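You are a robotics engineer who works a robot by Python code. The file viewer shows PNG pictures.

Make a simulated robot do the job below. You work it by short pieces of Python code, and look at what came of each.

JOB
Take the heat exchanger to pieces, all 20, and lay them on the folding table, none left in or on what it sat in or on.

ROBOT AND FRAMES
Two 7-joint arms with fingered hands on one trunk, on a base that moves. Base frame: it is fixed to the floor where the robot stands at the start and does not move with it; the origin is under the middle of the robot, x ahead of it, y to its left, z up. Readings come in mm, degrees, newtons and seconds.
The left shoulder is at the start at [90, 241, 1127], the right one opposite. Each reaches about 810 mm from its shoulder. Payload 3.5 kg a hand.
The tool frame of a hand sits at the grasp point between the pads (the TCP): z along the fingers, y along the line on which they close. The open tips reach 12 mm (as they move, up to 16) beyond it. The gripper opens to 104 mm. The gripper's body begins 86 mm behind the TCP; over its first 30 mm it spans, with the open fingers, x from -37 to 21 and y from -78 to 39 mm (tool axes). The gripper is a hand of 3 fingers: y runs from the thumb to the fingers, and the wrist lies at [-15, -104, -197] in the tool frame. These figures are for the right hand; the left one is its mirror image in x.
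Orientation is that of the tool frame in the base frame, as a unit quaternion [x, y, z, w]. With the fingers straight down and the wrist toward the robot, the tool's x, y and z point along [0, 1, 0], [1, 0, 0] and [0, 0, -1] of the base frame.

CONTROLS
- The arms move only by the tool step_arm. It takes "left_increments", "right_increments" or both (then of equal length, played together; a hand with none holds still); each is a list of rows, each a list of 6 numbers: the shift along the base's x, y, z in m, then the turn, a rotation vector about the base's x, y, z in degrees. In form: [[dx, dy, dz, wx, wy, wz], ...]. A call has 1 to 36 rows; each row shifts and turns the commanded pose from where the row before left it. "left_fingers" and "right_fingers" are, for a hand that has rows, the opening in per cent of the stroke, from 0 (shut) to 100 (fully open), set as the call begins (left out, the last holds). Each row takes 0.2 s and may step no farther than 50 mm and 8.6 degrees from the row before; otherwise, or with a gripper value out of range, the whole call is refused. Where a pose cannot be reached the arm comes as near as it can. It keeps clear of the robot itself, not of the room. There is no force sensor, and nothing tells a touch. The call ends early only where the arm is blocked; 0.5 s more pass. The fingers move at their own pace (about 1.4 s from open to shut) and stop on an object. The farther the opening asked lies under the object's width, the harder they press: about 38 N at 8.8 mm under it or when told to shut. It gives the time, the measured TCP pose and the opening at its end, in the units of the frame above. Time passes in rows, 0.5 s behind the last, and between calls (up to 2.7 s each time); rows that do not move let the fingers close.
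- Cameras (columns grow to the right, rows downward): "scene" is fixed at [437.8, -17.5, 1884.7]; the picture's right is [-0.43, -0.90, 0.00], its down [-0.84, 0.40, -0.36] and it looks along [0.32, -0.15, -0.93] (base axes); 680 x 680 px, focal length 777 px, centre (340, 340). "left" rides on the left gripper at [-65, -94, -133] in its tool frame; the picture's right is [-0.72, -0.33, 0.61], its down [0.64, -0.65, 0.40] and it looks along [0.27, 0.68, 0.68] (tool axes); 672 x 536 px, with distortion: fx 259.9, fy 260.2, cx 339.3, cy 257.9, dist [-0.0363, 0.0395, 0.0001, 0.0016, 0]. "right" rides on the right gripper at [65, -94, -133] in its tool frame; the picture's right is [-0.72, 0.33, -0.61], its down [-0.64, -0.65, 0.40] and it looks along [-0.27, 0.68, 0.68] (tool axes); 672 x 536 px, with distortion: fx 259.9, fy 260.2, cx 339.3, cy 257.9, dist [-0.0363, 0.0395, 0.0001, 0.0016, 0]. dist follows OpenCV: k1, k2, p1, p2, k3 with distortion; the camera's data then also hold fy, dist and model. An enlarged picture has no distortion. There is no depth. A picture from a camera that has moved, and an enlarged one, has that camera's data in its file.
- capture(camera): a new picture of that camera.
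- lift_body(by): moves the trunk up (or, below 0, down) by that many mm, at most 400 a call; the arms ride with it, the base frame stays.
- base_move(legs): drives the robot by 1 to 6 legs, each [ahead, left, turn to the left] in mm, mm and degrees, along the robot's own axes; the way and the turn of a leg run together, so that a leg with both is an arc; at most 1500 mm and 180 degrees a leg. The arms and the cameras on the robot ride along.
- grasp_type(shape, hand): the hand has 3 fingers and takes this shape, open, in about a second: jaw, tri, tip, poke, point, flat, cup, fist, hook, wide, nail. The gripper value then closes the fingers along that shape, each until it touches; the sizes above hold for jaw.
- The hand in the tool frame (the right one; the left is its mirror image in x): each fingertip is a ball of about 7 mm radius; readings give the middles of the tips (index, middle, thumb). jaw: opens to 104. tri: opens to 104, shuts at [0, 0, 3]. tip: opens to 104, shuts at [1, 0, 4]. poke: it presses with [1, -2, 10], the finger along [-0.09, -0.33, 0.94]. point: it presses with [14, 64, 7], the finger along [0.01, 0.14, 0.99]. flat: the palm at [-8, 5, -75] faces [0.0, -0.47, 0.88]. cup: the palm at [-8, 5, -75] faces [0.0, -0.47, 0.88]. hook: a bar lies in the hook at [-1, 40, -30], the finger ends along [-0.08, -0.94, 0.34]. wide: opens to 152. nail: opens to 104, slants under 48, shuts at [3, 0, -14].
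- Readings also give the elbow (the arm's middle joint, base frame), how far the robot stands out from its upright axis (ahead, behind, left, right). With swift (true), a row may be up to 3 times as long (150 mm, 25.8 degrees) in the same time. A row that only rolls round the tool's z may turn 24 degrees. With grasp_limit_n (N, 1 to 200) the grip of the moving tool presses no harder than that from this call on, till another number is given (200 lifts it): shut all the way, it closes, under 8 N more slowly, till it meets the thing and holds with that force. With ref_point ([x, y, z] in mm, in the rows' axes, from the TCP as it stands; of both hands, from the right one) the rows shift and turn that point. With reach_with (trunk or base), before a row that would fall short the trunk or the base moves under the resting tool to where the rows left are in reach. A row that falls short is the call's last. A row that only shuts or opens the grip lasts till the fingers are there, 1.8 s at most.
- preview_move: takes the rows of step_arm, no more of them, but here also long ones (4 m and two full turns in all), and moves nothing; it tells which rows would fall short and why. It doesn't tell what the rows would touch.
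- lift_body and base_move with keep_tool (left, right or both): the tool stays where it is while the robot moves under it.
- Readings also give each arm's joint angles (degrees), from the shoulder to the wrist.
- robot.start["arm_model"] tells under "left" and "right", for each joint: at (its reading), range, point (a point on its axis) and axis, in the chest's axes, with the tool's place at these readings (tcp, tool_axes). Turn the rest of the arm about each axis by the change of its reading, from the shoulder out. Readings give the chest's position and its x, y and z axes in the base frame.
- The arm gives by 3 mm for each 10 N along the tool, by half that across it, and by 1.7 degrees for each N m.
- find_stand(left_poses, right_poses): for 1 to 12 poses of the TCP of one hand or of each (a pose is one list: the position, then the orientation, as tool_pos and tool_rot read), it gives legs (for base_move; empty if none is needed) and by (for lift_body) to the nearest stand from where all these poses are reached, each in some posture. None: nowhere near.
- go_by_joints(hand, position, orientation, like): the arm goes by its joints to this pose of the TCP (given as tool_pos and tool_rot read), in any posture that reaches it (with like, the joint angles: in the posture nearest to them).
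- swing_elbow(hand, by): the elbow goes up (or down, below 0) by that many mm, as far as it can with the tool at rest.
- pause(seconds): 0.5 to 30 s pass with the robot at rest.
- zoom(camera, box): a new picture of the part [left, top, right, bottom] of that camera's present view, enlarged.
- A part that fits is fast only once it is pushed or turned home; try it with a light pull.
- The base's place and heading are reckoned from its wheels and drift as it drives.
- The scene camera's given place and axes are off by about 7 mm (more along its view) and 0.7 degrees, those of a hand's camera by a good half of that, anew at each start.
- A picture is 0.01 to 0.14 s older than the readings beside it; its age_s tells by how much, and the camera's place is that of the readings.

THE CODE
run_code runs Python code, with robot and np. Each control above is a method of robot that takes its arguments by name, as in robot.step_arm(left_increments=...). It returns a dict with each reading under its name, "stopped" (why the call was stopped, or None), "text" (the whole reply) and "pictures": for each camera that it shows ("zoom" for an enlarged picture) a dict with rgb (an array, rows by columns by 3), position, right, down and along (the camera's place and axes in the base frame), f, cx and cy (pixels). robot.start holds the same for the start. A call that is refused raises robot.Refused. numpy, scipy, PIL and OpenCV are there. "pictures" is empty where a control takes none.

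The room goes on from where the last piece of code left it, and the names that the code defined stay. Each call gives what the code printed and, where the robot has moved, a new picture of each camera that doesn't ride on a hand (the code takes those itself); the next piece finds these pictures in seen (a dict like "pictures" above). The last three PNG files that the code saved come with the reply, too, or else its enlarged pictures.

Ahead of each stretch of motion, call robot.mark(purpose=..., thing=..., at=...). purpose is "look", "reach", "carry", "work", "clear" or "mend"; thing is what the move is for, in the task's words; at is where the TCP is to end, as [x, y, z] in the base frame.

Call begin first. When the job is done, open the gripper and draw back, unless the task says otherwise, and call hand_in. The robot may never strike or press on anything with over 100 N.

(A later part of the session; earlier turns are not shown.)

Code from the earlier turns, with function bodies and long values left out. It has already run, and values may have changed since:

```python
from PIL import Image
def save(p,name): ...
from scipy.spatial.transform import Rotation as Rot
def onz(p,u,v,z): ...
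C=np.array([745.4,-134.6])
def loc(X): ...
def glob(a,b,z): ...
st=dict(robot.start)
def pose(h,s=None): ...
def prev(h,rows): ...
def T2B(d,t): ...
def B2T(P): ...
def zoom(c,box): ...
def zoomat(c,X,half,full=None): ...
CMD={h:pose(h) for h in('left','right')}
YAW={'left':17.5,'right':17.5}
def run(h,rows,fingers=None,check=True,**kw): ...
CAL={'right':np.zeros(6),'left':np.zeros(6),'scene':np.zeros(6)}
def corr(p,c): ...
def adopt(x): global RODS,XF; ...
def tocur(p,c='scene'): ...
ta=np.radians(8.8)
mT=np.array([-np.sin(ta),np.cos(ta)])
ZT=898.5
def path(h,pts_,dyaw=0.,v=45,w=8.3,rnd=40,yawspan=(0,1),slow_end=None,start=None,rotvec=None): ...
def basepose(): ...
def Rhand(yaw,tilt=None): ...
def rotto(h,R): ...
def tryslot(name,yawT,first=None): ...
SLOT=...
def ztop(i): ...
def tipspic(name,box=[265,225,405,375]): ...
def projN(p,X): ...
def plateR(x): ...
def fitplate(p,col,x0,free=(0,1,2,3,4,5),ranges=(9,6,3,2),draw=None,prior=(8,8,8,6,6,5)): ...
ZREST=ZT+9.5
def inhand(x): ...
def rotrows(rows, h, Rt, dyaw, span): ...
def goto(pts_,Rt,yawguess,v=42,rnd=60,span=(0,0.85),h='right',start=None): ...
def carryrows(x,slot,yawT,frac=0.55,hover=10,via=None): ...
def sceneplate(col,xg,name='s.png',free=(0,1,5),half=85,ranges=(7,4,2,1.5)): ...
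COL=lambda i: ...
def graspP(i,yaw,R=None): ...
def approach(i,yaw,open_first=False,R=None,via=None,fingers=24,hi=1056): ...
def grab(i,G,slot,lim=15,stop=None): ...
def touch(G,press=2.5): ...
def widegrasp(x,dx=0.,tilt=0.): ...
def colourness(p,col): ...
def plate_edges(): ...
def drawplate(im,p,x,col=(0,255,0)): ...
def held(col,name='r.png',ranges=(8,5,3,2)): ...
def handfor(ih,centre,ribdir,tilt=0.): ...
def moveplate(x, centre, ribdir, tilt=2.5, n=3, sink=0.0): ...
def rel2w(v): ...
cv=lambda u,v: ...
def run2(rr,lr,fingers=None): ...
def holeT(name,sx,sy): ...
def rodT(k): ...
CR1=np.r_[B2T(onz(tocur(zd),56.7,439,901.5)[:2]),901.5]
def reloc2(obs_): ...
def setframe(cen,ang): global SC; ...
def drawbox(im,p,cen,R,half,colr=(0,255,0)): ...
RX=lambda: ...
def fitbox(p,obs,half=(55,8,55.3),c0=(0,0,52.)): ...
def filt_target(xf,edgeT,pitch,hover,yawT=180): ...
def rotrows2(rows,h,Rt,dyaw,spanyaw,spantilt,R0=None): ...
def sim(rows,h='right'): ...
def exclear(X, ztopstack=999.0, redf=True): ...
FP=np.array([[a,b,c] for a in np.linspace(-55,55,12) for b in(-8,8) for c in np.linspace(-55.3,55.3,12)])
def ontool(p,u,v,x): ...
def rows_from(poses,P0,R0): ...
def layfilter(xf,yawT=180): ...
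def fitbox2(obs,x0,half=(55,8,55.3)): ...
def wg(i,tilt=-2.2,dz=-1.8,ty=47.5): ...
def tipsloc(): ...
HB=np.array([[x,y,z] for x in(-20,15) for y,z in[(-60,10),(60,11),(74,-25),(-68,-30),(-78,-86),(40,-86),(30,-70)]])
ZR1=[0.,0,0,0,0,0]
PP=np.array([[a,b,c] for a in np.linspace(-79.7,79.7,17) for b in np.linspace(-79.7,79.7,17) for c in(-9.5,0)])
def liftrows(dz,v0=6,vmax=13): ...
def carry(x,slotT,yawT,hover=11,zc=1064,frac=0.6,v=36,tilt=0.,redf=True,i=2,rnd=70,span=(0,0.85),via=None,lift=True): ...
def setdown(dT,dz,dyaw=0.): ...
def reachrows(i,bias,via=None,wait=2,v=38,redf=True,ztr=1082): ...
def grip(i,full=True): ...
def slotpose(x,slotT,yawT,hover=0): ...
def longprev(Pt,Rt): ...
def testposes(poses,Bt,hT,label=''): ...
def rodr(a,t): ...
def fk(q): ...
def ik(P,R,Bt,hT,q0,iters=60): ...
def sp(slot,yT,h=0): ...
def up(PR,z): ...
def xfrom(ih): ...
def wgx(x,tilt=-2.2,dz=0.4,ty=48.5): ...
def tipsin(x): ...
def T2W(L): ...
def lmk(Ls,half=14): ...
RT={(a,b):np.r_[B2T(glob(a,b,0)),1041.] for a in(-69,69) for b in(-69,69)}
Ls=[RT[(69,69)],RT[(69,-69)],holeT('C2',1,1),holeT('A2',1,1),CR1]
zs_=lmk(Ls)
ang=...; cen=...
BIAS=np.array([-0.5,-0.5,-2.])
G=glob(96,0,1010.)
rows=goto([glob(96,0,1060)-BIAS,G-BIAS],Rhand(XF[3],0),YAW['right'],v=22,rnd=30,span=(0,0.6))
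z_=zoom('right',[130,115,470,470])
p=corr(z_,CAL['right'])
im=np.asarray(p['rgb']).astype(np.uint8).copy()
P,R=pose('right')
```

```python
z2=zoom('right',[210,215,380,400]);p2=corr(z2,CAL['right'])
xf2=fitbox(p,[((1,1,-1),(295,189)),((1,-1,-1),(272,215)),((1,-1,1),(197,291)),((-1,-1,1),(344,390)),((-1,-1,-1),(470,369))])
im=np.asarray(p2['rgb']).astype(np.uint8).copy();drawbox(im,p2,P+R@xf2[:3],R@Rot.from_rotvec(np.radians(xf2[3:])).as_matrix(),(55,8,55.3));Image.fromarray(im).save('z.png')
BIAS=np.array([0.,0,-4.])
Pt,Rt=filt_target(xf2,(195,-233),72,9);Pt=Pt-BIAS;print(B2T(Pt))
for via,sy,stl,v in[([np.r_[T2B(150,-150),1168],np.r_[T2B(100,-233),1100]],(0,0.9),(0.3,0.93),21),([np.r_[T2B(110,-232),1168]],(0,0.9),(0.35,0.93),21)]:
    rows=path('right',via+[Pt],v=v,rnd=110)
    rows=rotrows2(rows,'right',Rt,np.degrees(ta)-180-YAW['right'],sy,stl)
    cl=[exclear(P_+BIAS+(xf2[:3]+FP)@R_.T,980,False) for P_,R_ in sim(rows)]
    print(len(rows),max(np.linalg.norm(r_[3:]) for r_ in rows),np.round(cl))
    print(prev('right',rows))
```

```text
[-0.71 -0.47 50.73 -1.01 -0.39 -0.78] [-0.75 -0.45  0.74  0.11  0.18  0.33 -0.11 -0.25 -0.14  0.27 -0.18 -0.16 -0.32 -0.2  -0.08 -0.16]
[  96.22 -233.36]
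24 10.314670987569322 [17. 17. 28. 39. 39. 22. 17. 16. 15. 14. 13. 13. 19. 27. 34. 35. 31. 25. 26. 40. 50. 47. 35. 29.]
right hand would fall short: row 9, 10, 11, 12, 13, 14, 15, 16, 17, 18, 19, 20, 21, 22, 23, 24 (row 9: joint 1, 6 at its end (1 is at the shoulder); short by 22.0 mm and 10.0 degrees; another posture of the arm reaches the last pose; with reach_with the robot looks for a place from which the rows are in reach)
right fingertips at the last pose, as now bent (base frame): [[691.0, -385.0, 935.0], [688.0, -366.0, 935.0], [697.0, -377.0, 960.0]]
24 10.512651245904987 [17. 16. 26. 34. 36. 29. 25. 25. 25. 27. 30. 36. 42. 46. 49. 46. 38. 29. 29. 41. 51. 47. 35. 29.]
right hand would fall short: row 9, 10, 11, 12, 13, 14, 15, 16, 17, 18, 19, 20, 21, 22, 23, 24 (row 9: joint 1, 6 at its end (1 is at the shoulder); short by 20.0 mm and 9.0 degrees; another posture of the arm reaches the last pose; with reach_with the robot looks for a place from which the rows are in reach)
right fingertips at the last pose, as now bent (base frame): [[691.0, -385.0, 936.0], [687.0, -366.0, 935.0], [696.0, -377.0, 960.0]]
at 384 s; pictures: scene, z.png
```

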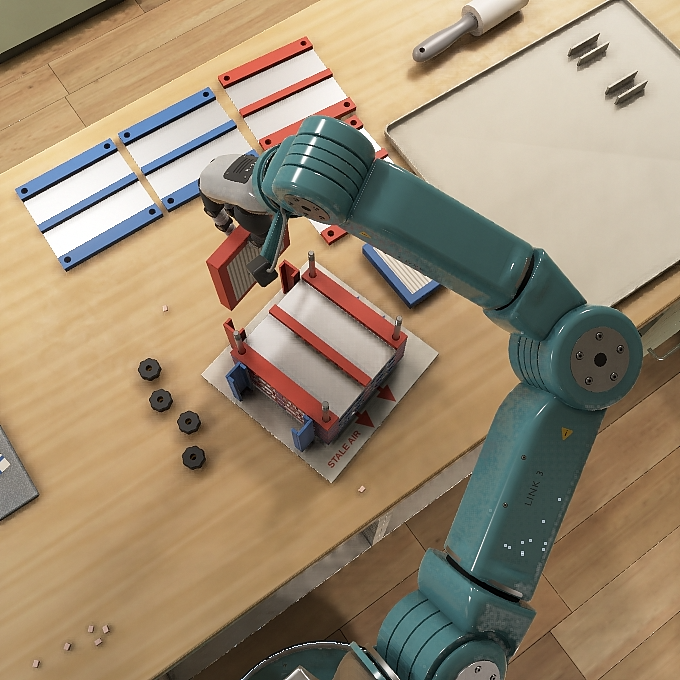

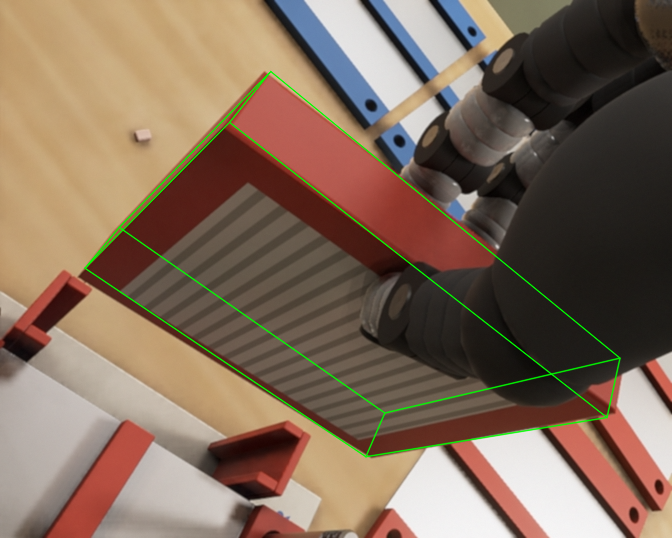

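```python
import itertools
def mk(via,sy,stl,n):
    for v in np.arange(30,8,-0.5):
        rows=path('right',via+[Pt],v=v,rnd=90)
        rows=rotrows2(rows,'right',Rt,np.degrees(ta)-180-YAW['right'],sy,stl)
        if max(np.linalg.norm(r_[3:]) for r_ in rows)<=8.5: return rows
good=[]
for vi,via in enumerate([[np.r_[T2B(270,-200),1165],np.r_[T2B(190,-260),1050],np.r_[T2B(100,-240),1010]],[np.r_[T2B(230,-200),1165],np.r_[T2B(130,-250),1050]],[np.r_[T2B(260,-230),1165],np.r_[T2B(120,-250),1080]]]):
  for sy,stl in[((0,0.95),(0,0.95)),((0,0.95),(0.0,0.6)),((0.05,0.97),(0.15,0.8))]:
    rows=mk(via,sy,stl,0)
    if rows is None: continue
    cl=[exclear(P_+BIAS+(xf2[:3]+FP)@R_.T,980,False) for P_,R_ in sim(rows)]
    zl=[(P_+BIAS+(xf2[:3]+FP)@R_.T)[:,2].min()-ZT for P_,R_ in sim(rows)]
    txt=prev('right',rows);print(vi,sy,stl,len(rows),'cl %.0f'%min(cl),np.round(zl[-6:]),txt[:150].split('\n')[0])
    if 'every row' in txt: good.append((len(rows),min(cl),rows))
```

```text
0 (0, 0.95) (0, 0.95) 27 cl 16 [64. 56. 45. 33. 18.  9.] every row is in reach
0 (0, 0.95) (0.0, 0.6) 29 cl 16 [77. 65. 50. 34. 17.  9.] right hand would fall short: row 10, 11, 12, 14 (row 10: joint 6 at its end (1 is at the shoulder); short by 11.0 mm and 5.0 degrees; another posture 
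0 (0.05, 0.97) (0.15, 0.8) 29 cl 15 [77. 65. 50. 34. 17.  9.] every row is in reach
1 (0, 0.95) (0, 0.95) 27 cl 16 [66. 54. 42. 30. 17.  9.] right hand would fall short: row 16, 17, 18, 19, 20, 21, 22, 23, 24 (row 16: joint 1, 6 at its end (1 is at the shoulder); short by 18.0 mm and 8.0 de
1 (0, 0.95) (0.0, 0.6) 29 cl 11 [78. 63. 47. 32. 16.  9.] right hand would fall short: row 12, 13, 19 (row 12: joint 3, 6 at its end (1 is at the shoulder); short by 11.0 mm and 6.0 degrees; another posture o
1 (0.05, 0.97) (0.15, 0.8) 29 cl 13 [78. 63. 47. 32. 16.  9.] right hand would fall short: row 17, 18, 19, 20, 21, 22, 23, 24, 25, 26, 27 (row 17: joint 1, 6 at its end (1 is at the shoulder); short by 6.0 mm and
2 (0, 0.95) (0, 0.95) 27 cl 16 [75. 62. 48. 34. 18.  9.] right hand would fall short: row 16, 17, 18, 19, 20, 21, 22, 23 (row 16: joint 1, 6 at its end (1 is at the shoulder); short by 5.0 mm and 2.0 degrees
2 (0, 0.95) (0.0, 0.6) 29 cl 16 [87. 70. 52. 35. 17.  9.] right hand would fall short: row 10, 11, 12, 13, 19, 20, 21 (row 10: joint 6 at its end (1 is at the shoulder); short by 13.0 mm and 6.0 degrees; anot
2 (0.05, 0.97) (0.15, 0.8) 29 cl 15 [87. 70. 52. 35. 17.  9.] right hand would fall short: row 18, 19, 20, 21, 22, 23, 24, 25, 26, 27 (row 18: joint 1, 6 at its end (1 is at the shoulder); short by 12.0 mm and 5.
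at 384 s; pictures: scene
```

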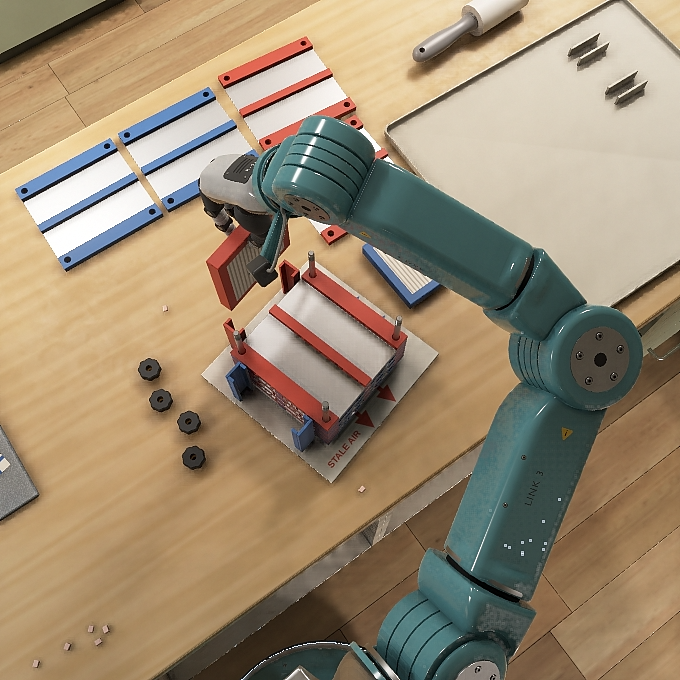

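```python
rows=good[0][2]
robot.mark(purpose='carry',thing='red filter to the table',at=[float(a) for a in Pt])
run('right',rows)
P,R=pose('right');print(B2T(P),P[2]-ZT)
z_=zoom('right',[130,115,470,470]);p=corr(z_,CAL['right']);im=np.asarray(p['rgb']).astype(np.uint8).copy()
Rf_=R@Rot.from_rotvec(np.radians(xf2[3:])).as_matrix()
drawbox(im,p,P+R@xf2[:3],Rf_,(55,8,55.3));Image.fromarray(im).save('r.png')
save(zoomat('scene',P,80),'z.png')
for sg in[(1,1,1),(-1,1,1),(1,1,-1),(-1,1,-1)]:
    X=P+R@xf2[:3]+Rf_@(np.array(sg)*[55,8,55.3]);print(B2T(X),X[2]-ZT)
```

```text
t=390.0 right pos [ 691.2 -379.2  948.6] err [ 0.98 -2.1  -1.97] rot err [ 0.73  0.07 -0.23] yaw -171.0 open 10.4 q [135.8, 141.1, -101.6, 124.5, -99.1, 78.5, -9.4]
[  96.88 -235.58] 50.10000000000002
[ 195.47 -290.11] 10.397321573374597
[ 195.91 -180.12] 11.805550849216957
[  90.26 -290.13] 44.503591893197836
[  90.7  -180.14] 45.911821169040195
at 390 s; pictures: scene, r.png, z.png
```

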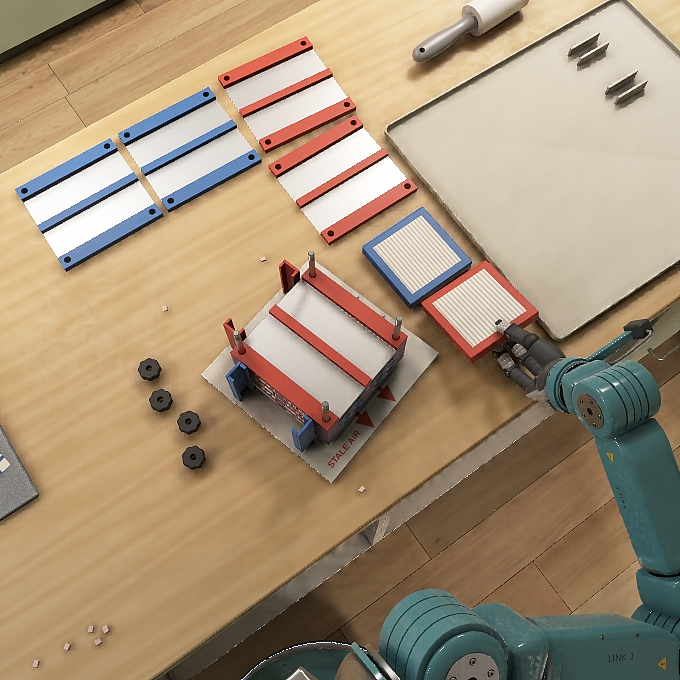

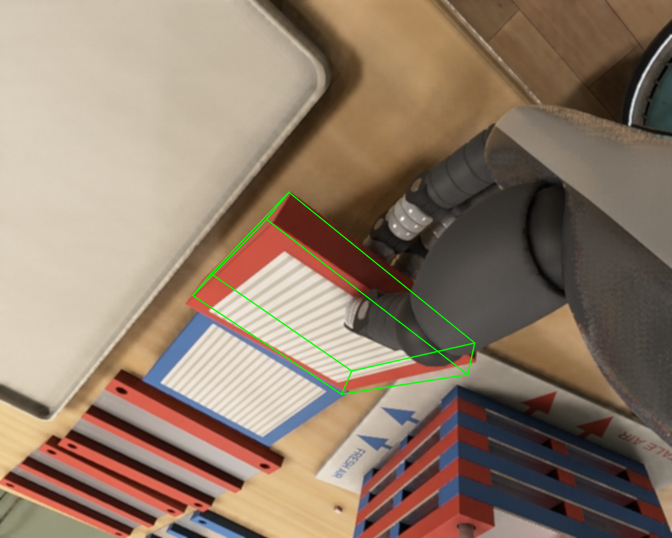

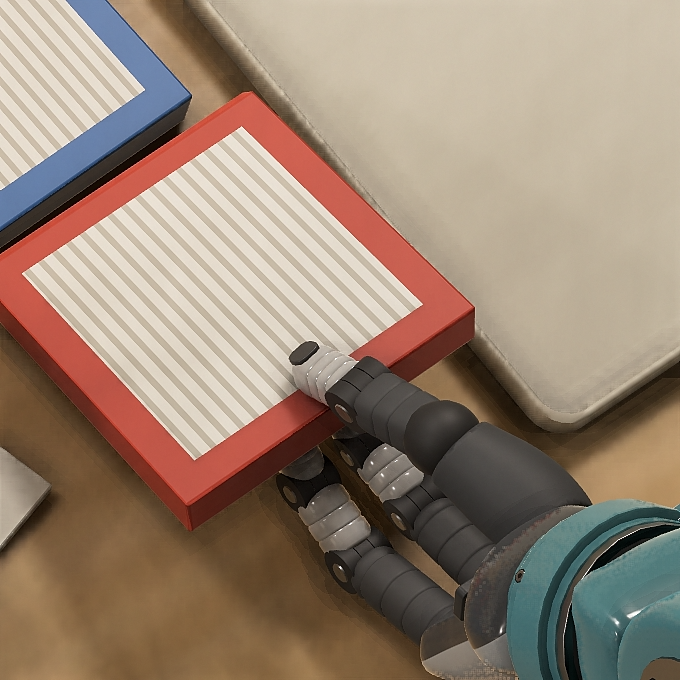

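```python
zs=tocur(zoomat('scene',P,80))
x0=np.r_[T2B(145,-235),ZT+35,np.degrees(ta)-180,72,0]
xw=fitbox2([(p,(1,1,-1),(289,193)),(p,(1,-1,-1),(271,223)),(p,(1,-1,1),(185,302)),(p,(-1,-1,1),(341,395)),(zs,(1,-1,1),(247,92)),(zs,(1,-1,-1),(474,309)),(zs,(-1,-1,-1),(189,505)),(zs,(-1,1,-1),(189,532)),(zs,(1,1,-1),(473,339))],x0)
Rw=Rhand(xw[3],xw[4])@Rot.from_euler('z',xw[5],degrees=True).as_matrix()
xf3=np.r_[R.T@(xw[:3]-P),np.degrees(Rot.from_matrix(R.T@Rw).as_rotvec())];print(xf3)
print(B2T(onz(zs,191,97,ZT+16)))
```

```text
[ 736.35 -370.08  934.2  -172.86   75.4    -3.97] [ 8.52 -0.37  8.55 -1.8   4.1   2.19  4.33 -3.24  1.12 -4.49  0.4  -3.22  0.11 -2.03  2.94 -3.57  0.48 -5.58]
(1, 1, -1) [  87.11 -287.36] 45.6
(-1, 1, -1) [  87.61 -177.61] 38.2
(1, 1, 1) [ 194.12 -289.71] 17.7
(-1, 1, 1) [ 194.61 -179.96] 10.4
[-2.76  0.43 48.18  2.35  0.86 -5.16]
[ 211.37 -278.83]
at 390 s; pictures: 1224_zoom.png
```

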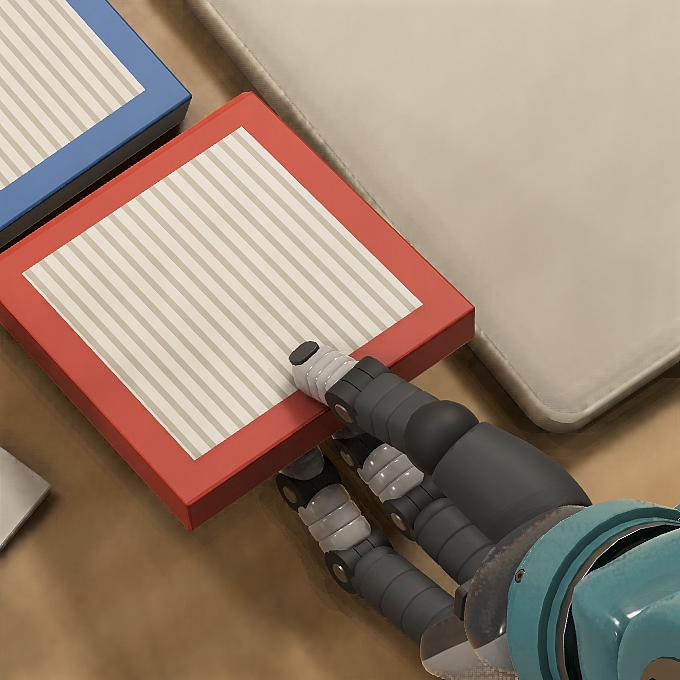

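```python
P1,R1=filt_target(xf3,(194,-233),71,-0.5)
r1=rows_from([(P+(P1-P)*f_,Rot.from_rotvec(Rot.from_matrix(R1@R.T).as_rotvec()*f_).as_matrix()@R) for f_ in(0.4,0.75,1)],P,R)
yaw=np.degrees(ta)-180;u=np.array([np.cos(np.radians(yaw)),np.sin(np.radians(yaw)),0])
tip0=P1+R1@np.array([-2.5,12,3.5]);print('tip h',tip0[2]-ZT,B2T(tip0))
def tp_(th,hh,back,ty):
    R_=Rhand(yaw,th);tp=tip0+u*back;tp[2]=ZT+hh;return (tp-R_@np.array([-2.5,ty,3.7]),R_)
psA=[tp_(*a) for a in[(66,23,3,23),(61,19,4,23),(55,14,6,23),(49,10.5,10,23)]]
psB=[tp_(*a) for a in[(42,10,15,27),(35,9.5,20,35),(28,9,24,36),(22,9,27,36),(20,9,33,36),(20,11,41,36),(18,24,50,36)]]
rA=rows_from(psA,P1,R1);rB=rows_from(psB,*psA[-1]);print(np.round(np.array(r1+rA+rB)*[1000,1000,1000,1,1,1],1))
print(prev('right',r1+rA+rB))
assert max(np.linalg.norm(r_[3:]) for r_ in r1+rA+rB)<8.6 and 'every row' in prev('right',r1+rA+rB)
run('right',r1)
robot.mark(purpose='clear',thing='red filter: let it sink onto the table',at=[float(a) for a in psB[-1][0]])
run('right',rA,fingers=32);run('right',rB,fingers=56)
P,R=pose('right')
save(zoom('right',[130,115,470,470]),'r.png');save(zoomat('scene',P,80),'z.png')
```

```text
tip h 30.54845199588499 [  98.49 -232.97]
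[[ 1.1 -0.2 -3.   1.3  1.9  0. ]
 [ 1.  -0.2 -2.6  1.1  1.7  0. ]
 [ 0.7 -0.2 -1.8  0.8  1.2  0. ]
 [ 1.7  1.4  2.8 -5.5  1.9  1.1]
 [ 0.9  0.1 -4.6 -0.7  4.9 -0. ]
 [ 0.2  0.  -5.9 -0.9  5.9  0. ]
 [-1.8 -0.3 -4.7 -0.9  5.9  0. ]
 [ 0.3  0.   0.5 -1.   6.9 -0. ]
 [ 3.9  0.6  1.8 -1.   6.9  0. ]
 [-0.5 -0.1 -3.4 -1.   6.9  0. ]
 [-1.  -0.2 -3.3 -0.9  5.9  0. ]
 [-5.4 -0.8 -1.1 -0.3  2.  -0. ]
 [-7.9 -1.2  2.   0.   0.   0. ]
 [-8.4 -1.2 11.9 -0.3  2.   0. ]]
every row is in reach
right fingertips at the last pose, as now bent (base frame): [[666.0, -389.0, 928.0], [662.0, -372.0, 928.0], [688.0, -377.0, 938.0]]
t=391.3 right pos [ 694.3 -378.7  940.2] err [ 1.3  -0.99 -2.99] rot err [ 0.45 -0.02 -0.45] yaw -170.9 open 10.4 q [134.6, 137.2, -102.2, 121.1, -96.3, 81.1, -7.0]
t=392.5 right pos [ 693.3 -376.8  929. ] err [-0.76 -0.38 -1.76] rot err [ 0.31 -0.1  -0.47] yaw -169.8 open 33.6 q [127.5, 122.6, -100.8, 117.8, -97.6, 94.6, 1.1]
t=394.5 right pos [ 672.8 -377.5  936.8] err [-2.27  1.72 -2.31] rot err [ 0.   -0.14 -0.29] yaw -169.8 open 58.8 q [107.9, 102.3, -90.2, 102.8, -88.1, 115.3, 6.7]
at 394 s; pictures: scene, r.png, z.png
```

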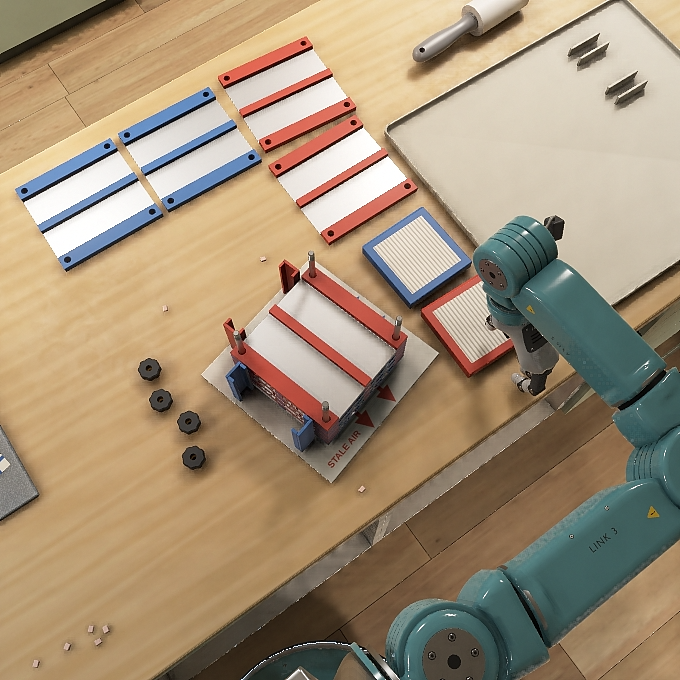

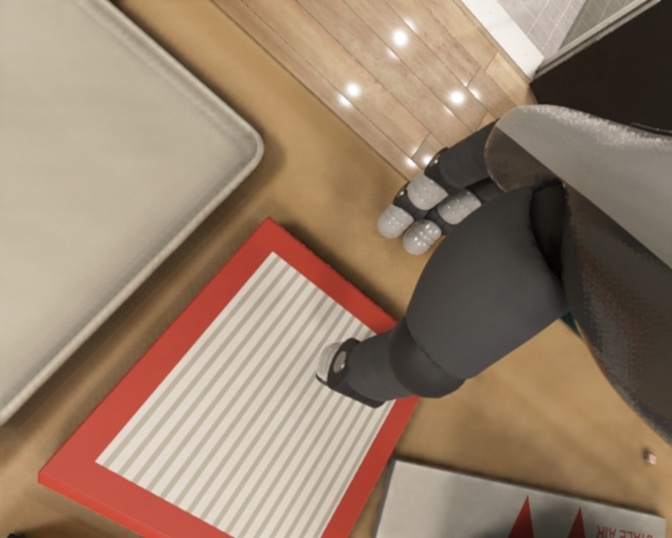

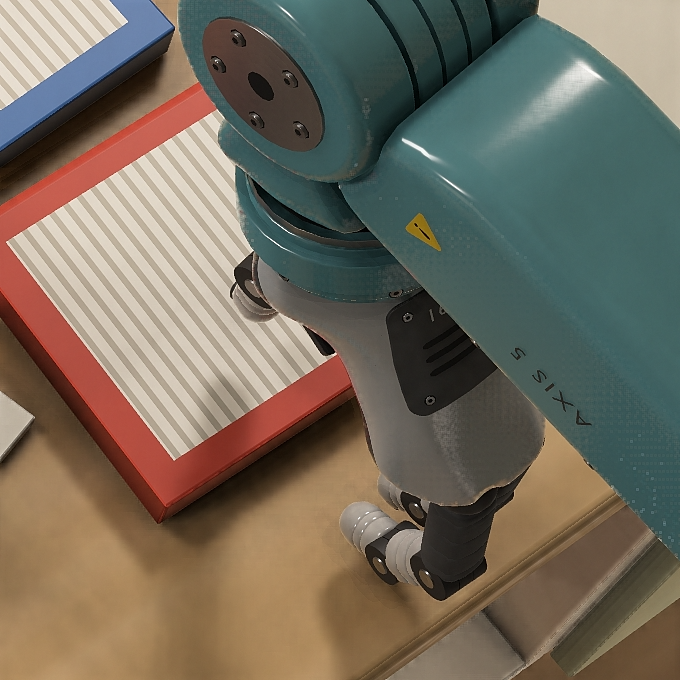

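```python
def xstack(i): return np.r_[C,ztop(i),0,0,XF[3]+(0 if i%2==0 else 90)]
i=4;G,Rg,yw=wgx(xstack(i),ty=48.);print(loc(G))
bias=np.array([0.,-0.5,-2.5]);top=G.copy();top[2]=1078
good=[]
for vi,via in enumerate([[np.r_[T2B(70,-215),1075]],[np.r_[T2B(40,-200),1000],np.r_[T2B(110,-100),1085]]]):
  for sy,stl in[((0,0.8),(0.3,0.85)),((0,0.7),(0.5,0.9)),((0,0.85),(0,0.85))]:
    for v in np.arange(40,15,-1.):
        rows=path('right',via+[top-bias,G-bias+[0,0,12]],v=v,rnd=[70]*len(via)+[50])
        rows=rotrows2(rows,'right',Rg,yw-(np.degrees(ta)-180),sy,stl)
        if max(np.linalg.norm(r_[3:]) for r_ in rows)<=8.5: break
    rows+=[[0,0,-0.008,0,0,0]]
    cl=[exclear(P_+bias+HB@R_.T,ztop(i),False) for P_,R_ in sim(rows)]
    txt=prev('right',rows);print(vi,sy,stl,len(rows),np.round(cl),txt[:150].split('\n')[0])
    if 'every row' in txt: good.append(rows)
```

```text
[  2.4   34.91 982.47]
0 (0, 0.8) (0.3, 0.85) 18 [71. 78. 79. 72. 64. 53. 39. 40. 56. 39. 23. 22. 36. 45. 41. 18.  6.  0.] every row is in reach
0 (0, 0.7) (0.5, 0.9) 20 [70. 77. 76. 76. 69. 62. 49. 44. 49. 61. 36. 21. 16. 26. 41. 48. 38. 17.  6.  0.] every row is in reach
0 (0, 0.85) (0, 0.85) 16 [72. 77. 78. 66. 53. 35. 33. 53. 38. 23. 29. 47. 44. 20.  6.  0.] every row is in reach
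1 (0, 0.8) (0.3, 0.85) 18 [65. 72. 66. 65. 46. 31. 33. 52. 58. 33. 23. 29. 40. 46. 39. 18.  6.  0.] every row is in reach
1 (0, 0.7) (0.5, 0.9) 20 [64. 73. 66. 69. 55. 40. 34. 45. 63. 50. 25. 17. 20. 32. 42. 49. 37. 16.  6.  0.] every row is in reach
1 (0, 0.85) (0, 0.85) 16 [65. 69. 63. 57. 33. 24. 45. 55. 34. 26. 36. 49. 43. 19.  6.  0.] every row is in reach
at 394 s; pictures: scene
```

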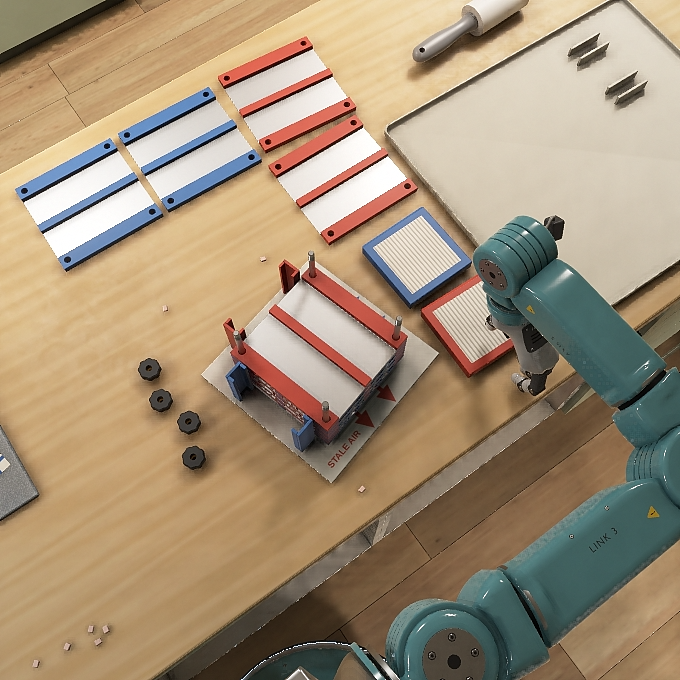

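```python
robot.mark(purpose='reach',thing='plate 5 of the heat exchanger',at=[float(a) for a in G])
run('right',good[2],fingers=92)
print(tipsin(xstack(i)),pose('right')[0]-G)
def stackfit(i,name='r.png'):
    z_=zoom('right',[130,115,470,470]);p=corr(z_,CAL['right']);im=np.asarray(p['rgb']).astype(np.uint8).copy()
    r_=fitplate(p,COL(i),xstack(i),free=(0,1,5),ranges=(4,3,2),draw=im);Image.fromarray(im).save(name)
    print('stack fit off',plateR(xstack(i)).T@(r_[0][:3]-xstack(i)[:3]),'%.2f'%(r_[0][5]-xstack(i)[5]),r_[1:]);return r_[0]
stackfit(i)
save(zoom('right',[300,235,370,291]),'z.png')
```

```text
t=398.1 right pos [ 760.3 -117.4  985.2] err [ 1.21 -1.13 -3.77] rot err [ 0.2   0.03 -0.87] yaw -64.5 open 95.3 q [-26.0, 136.0, 35.7, 124.6, -90.1, 92.7, -37.0]
[array([  8.5, -21.3,   3.2]), array([ -7.8, -21.2,   3.6]), array([ 3.6, 89.6,  0. ])] [ 1.21 -0.63  2.73]
stack fit off [ 0.88 -1.53  0.  ] 0.48 (55, 65)
at 398 s; pictures: scene, r.png, z.png
```

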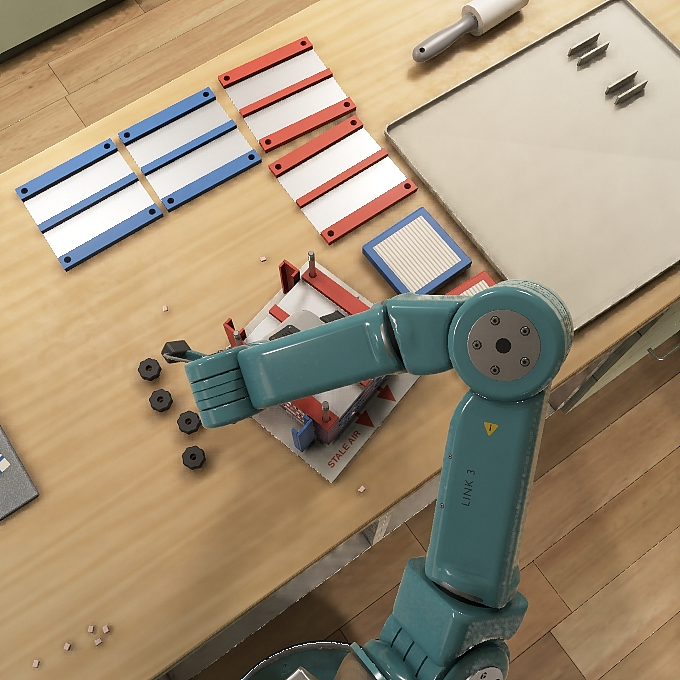

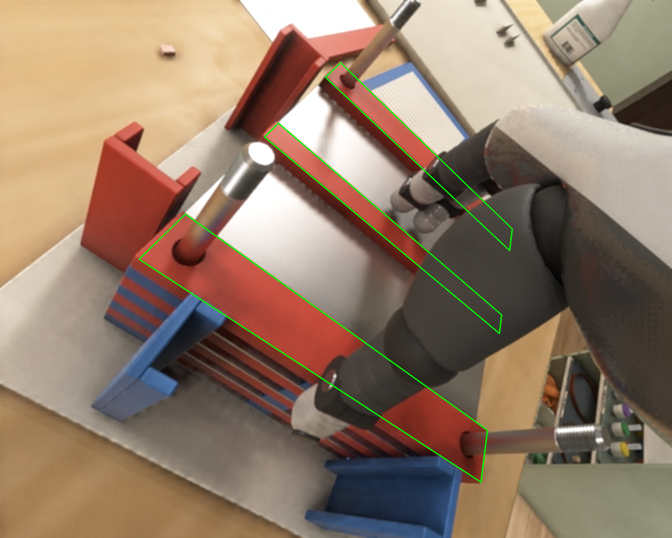

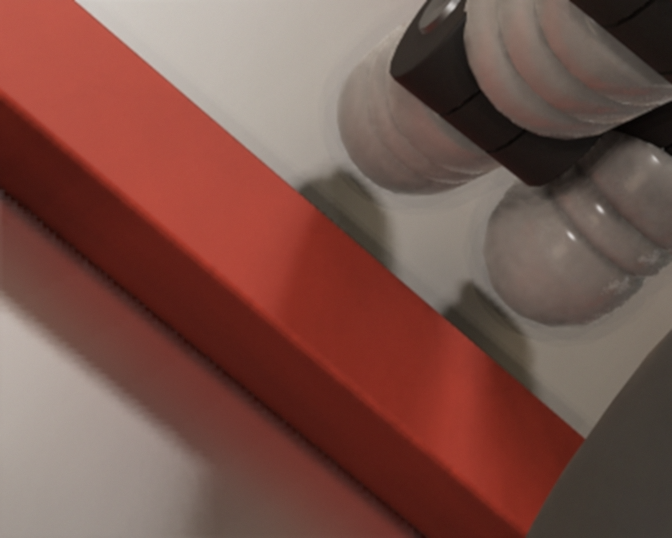

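```python
def seat(i,xfit=None,press=0.4,op=85):
    x=xstack(i) if xfit is None else xfit;Rp=plateR(x);tl=np.array(tipsin(x))
    mid=((tl[0,1]+tl[1,1])/2+tl[2,1])/2;db=36.75-mid;da=-(tl[0,0]+tl[1,0])/2*0.7
    G,Rg,yw=wgx(x,ty=48.);dz=G[2]-press-pose('right')[0][2];d=Rp@np.array([da,db,0])/1000
    rv=np.degrees(Rot.from_matrix(Rg@pose('right')[1].T).as_rotvec());print('seat',da,db,dz,rv)
    run('right',[[float(d[0]),float(d[1]),0,0,0,float(rv[2])],[0,0,float(dz/2000),0,0,0],[0,0,float(dz/2000),0,0,0]],fingers=op)
    print(tipsin(x),'TCP over top %.1f'%(pose('right')[0][2]-x[2]))
xk=xstack(i);xk[:3]+=plateR(xk)@np.array([0.5,-1.0,0])
seat(i,xk)
save(zoom('right',[300,235,370,291]),'z0.png')
robot.mark(purpose='work',thing='plate 5: lift it off the rods',at=[float(G[0]),float(G[1]),1066.])
run('right',[ZR1]*3,fingers=0,grasp_limit_n=20);print(tipsin(xk),'TCP over top %.1f'%(pose('right')[0][2]-xk[2]),st['right_fingertips'])
save(zoom('right',[300,235,370,291]),'z.png')
```

```text
seat 0.10500000000000025 1.5750000000000028 -3.1254894621996527 [-0.2  -0.03  0.87]
t=399.2 right pos [ 758.2 -117.1  983.2] err [-0.34 -2.31 -2.65] rot err [ 0.05 -0.33 -0.69] yaw -63.7 open 88.6 q [-26.1, 136.2, 35.5, 125.6, -91.1, 92.2, -36.4]
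[array([  6.8, -15.2,   0.9]), array([ -9.3, -15.1,   0.9]), array([ 1. , 87.9, -1.7])] TCP over top 3.2
t=400.3 right pos [ 758.2 -117.   983.4] err [-0.34 -2.21 -2.45] rot err [ 0.16 -0.31 -0.69] yaw -63.7 open 83.7 q [-26.1, 136.2, 35.5, 125.6, -91.0, 92.2, -36.5]
[array([  7.4, -10.9,   0.7]), array([ -9.6, -11.4,   1. ]), array([ 0.4, 83.9, -2.5])] TCP over top 3.4 [[6.2, 46.9, 4.5], [-10.8, 47.3, 4.1], [-0.5, -48.0, 4.0]]
at 400 s; pictures: scene, z0.png, z.png
```

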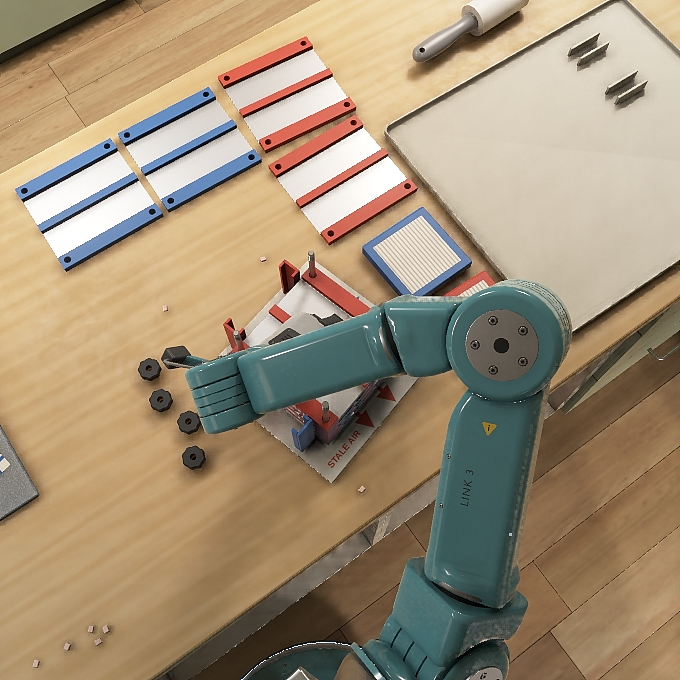

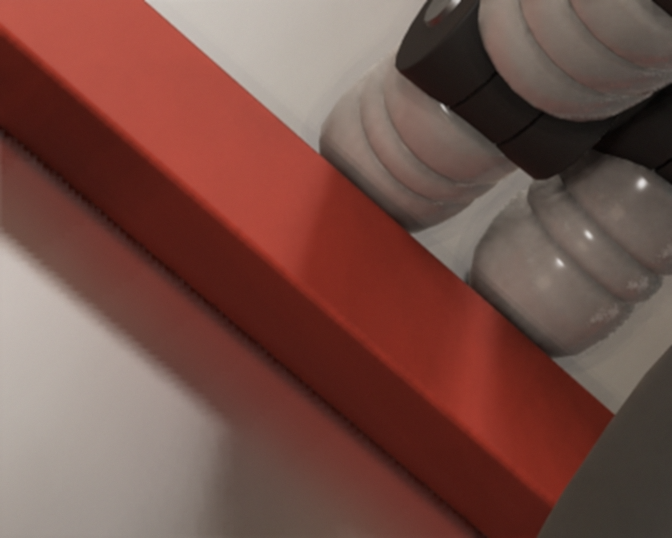

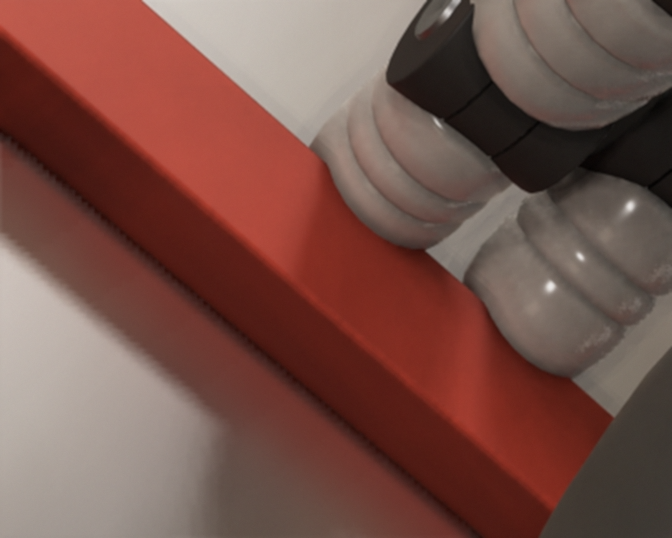

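```python
def liftoff(i,zc=1064):
    dz=zc-ztop(i)-11
    run('right',[[0,0,d/1000,0,0,0] for d in (2,2,3,4)]+liftrows(dz+2,v0=6,vmax=16))
    print(st['right_fingertips'])
    save(zoom('right',[300,235,370,291]),'z.png')
    return held(COL(i))
x=liftoff(4)
BIAS=np.array([0.5,-1,-3.5]);SLOT['B1']=(438,-42)
for yT in(-90,0):
    rows,cl,Pt=carry(x,SLOT['B1'],yT,frac=0.85,v=30,lift=False,i=4,redf=False)
    print(yT,prev('right',rows)[:200])
```

```text
t=402.9 right pos [ 756.4 -114.9 1066.6] err [-2.14 -0.11 -5.23] rot err [ 0.27 -0.28 -0.8 ] yaw -63.7 open 84.3 q [-15.4, 136.6, 39.0, 120.5, -81.8, 99.2, -47.1]
[[6.2, 47.8, 4.5], [-10.8, 47.3, 4.1], [-0.5, -48.0, 4.0]]
plate [ 771.77 -149.54 1064.11    1.42   -1.88   24.57] inl (85, 101) in tool [-0.39 37.78  3.86] tilt(tool) [0.51 2.3 ] dyaw 0.1 open 84.3
0 13 clear [14. 18. 19. 20. 21. 19. 17. 32. 15. 16. 21. 19. 10.]
-90 right hand would fall short: row 7, 8, 9, 11 (row 7: joint 2, 6 at its end (1 is at the shoulder); short by 13.0 mm and 1.0 degrees; the last pose is in reach with the trunk moved by -50.0 mm; with re
0 12 clear [17. 18. 19. 21. 19. 10. 11. 13. 14. 21. 19. 10.]
0 every row is in reach
right fingertips at the last pose, as now bent (base frame): [[1008.0, -130.0, 919.0], [1011.0, -147.0, 920.0], [914.0, -149.0, 915.0]]
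at 403 s; pictures: scene, z.png, r.png
```

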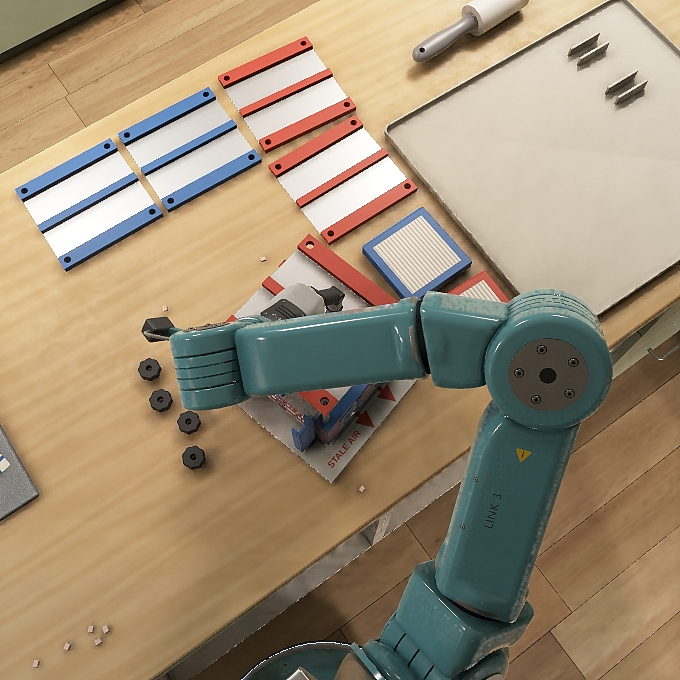

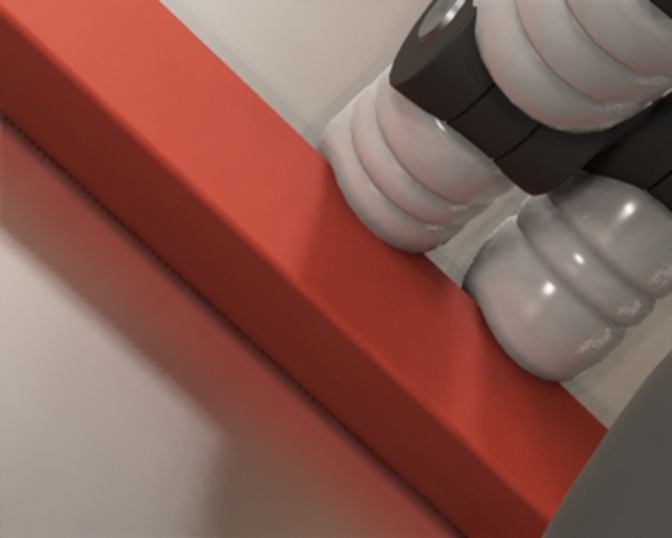

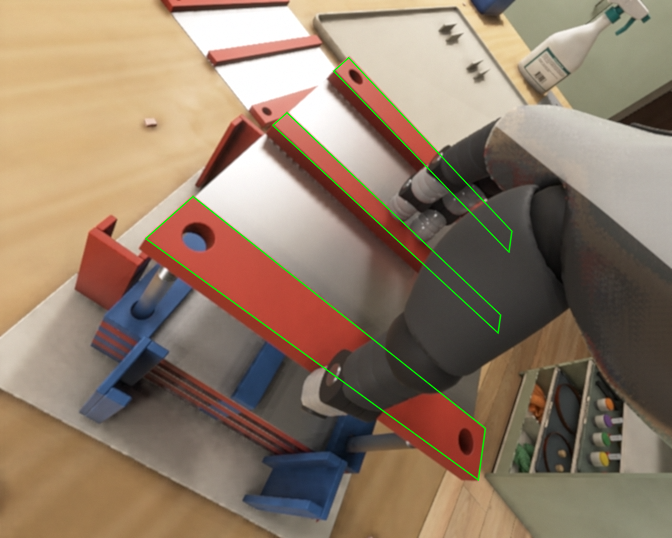

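```python
def carry2(x,slotT,yawT,via,lean=0.,lean_at=(0.1,0.5,0.97),span=(0,0.9),hover=11,v=30,i=4,rnd=40,dyawmid=0.):
    ih=inhand(x);yaw=np.degrees(ta)+yawT
    Pt,Rt=handfor(ih,np.r_[T2B(*slotT),ZREST+hover],yaw+90,0);Pt=Pt-BIAS
    off=Pt-np.r_[T2B(*slotT),ZREST+hover]
    rows=goto([np.r_[T2B(*p_[:2]),p_[2]]+off for p_ in via]+[Pt],Rt,yaw,v=v,rnd=rnd,span=span)
    ps_=sim(rows);n=len(rows);out=[]
    for k,(P_,R_) in enumerate(ps_):
        w=np.interp((k+1)/n,[0,*lean_at,1],[0,0,1,0,0]);ax=np.r_[mT,0]
        out.append((P_,Rot.from_euler('z',dyawmid*w,degrees=True).as_matrix()@Rot.from_rotvec(-np.radians(lean*w)*ax).as_matrix()@R_))
    rows=rows_from(out,*CMD['right'])
    cl=[exclear(P_+BIAS+(ih[0]+PP@ih[1].T)@R_.T,ztop(i+1),False) for P_,R_ in out]
    return rows,np.round(cl),Pt
good=[]
for lean,dy in[(0,0),(0,10),(4,0),(4,8),(7,0)]:
    rows,cl,Pt=carry2(x,SLOT['B1'],-90,[(432,-30,1072+lean),(440,-41,950)],lean=lean,dyawmid=dy,span=(0.45,0.92),lean_at=(0.1,0.55,0.97),rnd=[60,20])
    txt=prev('right',rows);print(lean,dy,cl,txt[:130].split('\n')[0])
    if 'every row' in txt: good.append(rows)
```

```text
0 0 [14. 17. 17. 17. 16. 20. 39. 50. 36. 31. 31. 21. 10.] right hand would fall short: row 7, 8, 9, 11, 12 (row 7: joint 2, 6 at its end (1 is at the shoulder); short by 10.0 mm and 1.0 de
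0 10 [14. 17. 17. 16. 16. 24. 45. 52. 39. 34. 33. 22. 10.] right hand would fall short: row 8, 9, 10, 11, 12 (row 8: joint 1, 2 at its end (1 is at the shoulder); short by 19.0 mm and 3.0 d
4 0 [14. 18. 18. 18. 17. 16. 31. 49. 44. 33. 32. 31. 20. 10.] right hand would fall short: row 8, 9, 10, 12, 14 (row 8: joint 2 at its end (1 is at the shoulder); short by 13.0 mm and 1.0 degr
4 8 [14. 18. 18. 18. 17. 17. 35. 54. 46. 36. 34. 33. 21. 10.] right hand would fall short: row 9, 10, 11, 12, 13 (row 9: joint 1, 2 at its end (1 is at the shoulder); short by 23.0 mm and 3.0 
7 0 [14. 19. 19. 19. 18. 16. 32. 52. 44. 33. 32. 31. 19. 10.] right hand would fall short: row 8, 9, 10, 11, 12, 13 (row 8: joint 1, 2 at its end (1 is at the shoulder); short by 6.0 mm and 1.
at 403 s; pictures: scene
```

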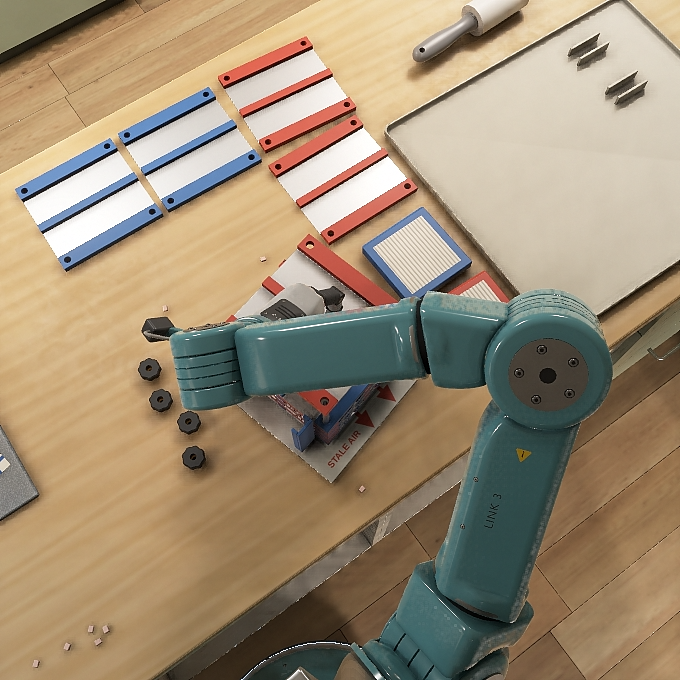

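```python
SLOT['D2']=(440,289);SLOT['R2']=(89,352)
for nm,yT,via in[('D2',0,[(300,200,1074),(432,284,960)]),('D2',0,[(290,230,1074),(340,280,990),(436,288,945)]),('R2',0,[(150,230,1074),(92,348,960)])]:
    rows,cl,Pt=carry2(x,SLOT[nm],yT,via,span=(0.0,0.75),rnd=60,v=34)
    txt=prev('right',rows);print(nm,cl,txt[:230].split('\n')[0])
```

```text
D2 [ 14.  18.  19.  19.  20.  24.  54.  68.  75.  96. 102. 106. 112. 114.] right hand would fall short: row 7, 8, 9, 10, 11, 12, 13 (row 7: joint 2 at its end (1 is at the shoulder); short by 7.0 mm and 2.0 degrees; another posture of the arm reaches the last pose; with reach_with the robot looks for a p
D2 [ 14.  18.  19.  19.  20.  30.  65.  82.  93. 103. 102. 104. 112. 114.] right hand would fall short: row 6, 7, 8, 9, 11, 12, 13, 14 (row 6: joint 2, 6 at its end (1 is at the shoulder); short by 5.0 mm and 1.0 degrees; another posture of the arm reaches the last pose; with reach_with the robot looks f
R2 [ 13.  16.  17.  19.  32.  54.  70.  71.  87. 116. 145. 167. 177. 178.] right hand would fall short: row 7, 8, 9, 10, 11, 12, 13, 14 (row 7: joint 2, 6 at its end (1 is at the shoulder); short by 26.0 mm and 5.0 degrees; the last pose is in reach with the trunk moved by 200.0 mm; with reach_with the r
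at 403 s; pictures: scene
```

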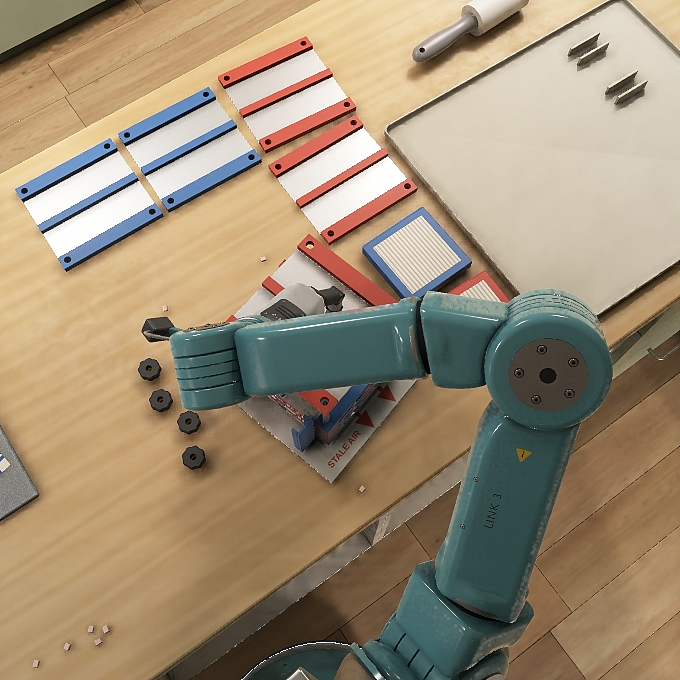

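```python
SLOT['D3']=(610,288)
def preview_turned(dh,fn):
    # plan as if the base had turned in place by dh, and preview the same rows from here
    B0,h0=basepose();Rz=Rot.from_euler('z',dh,degrees=True).as_matrix();keep=(CMD['right'],YAW['right'],st['right_tool_pos'],st['right_tool_rot'])
    b=np.r_[B0,0];Pm,Rm=pose('right');ih=inhand(x)
    CMD['right']=(b+Rz@(keep[0][0]-b),Rz@keep[0][1]);YAW['right']+=dh
    st['right_tool_pos']=list(b+Rz@(Pm-b));st['right_tool_rot']=list(Rot.from_matrix(Rz@Rm).as_quat())
    try: xx=xfrom(ih);print('plate then at',B2T(xx[:2]));rows,cl,Pt=fn(xx)
    finally: CMD['right'],YAW['right'],st['right_tool_pos'],st['right_tool_rot']=keep
    rr=[[*map(float,Rz.T@np.array(r_[:3])),*map(float,Rz.T@np.array(r_[3:]))] for r_ in rows]
    return prev('right',rr),cl
for dh in(24,30,36):
    txt,cl=preview_turned(dh,lambda xx:carry2(xx,SLOT['D3'],0,[(380,280,1010),(590,288,945)],span=(0.0,0.6),rnd=60,v=36))
    print(dh,cl,txt[:200].split('\n')[0])
```

```text
plate then at [303.55 203.59]
24 [ 69.  94. 121. 131. 134. 149. 173. 198. 224. 248. 258.] every row is in reach
plate then at [311.68 264.08]
30 [111. 127. 134. 132. 143. 168. 194. 221. 248. 258.] every row is in reach
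plate then at [313.45 325.08]
36 [157. 148. 138. 133. 132. 148. 171. 196. 223. 248. 258.] every row is in reach
at 403 s; pictures: scene
```

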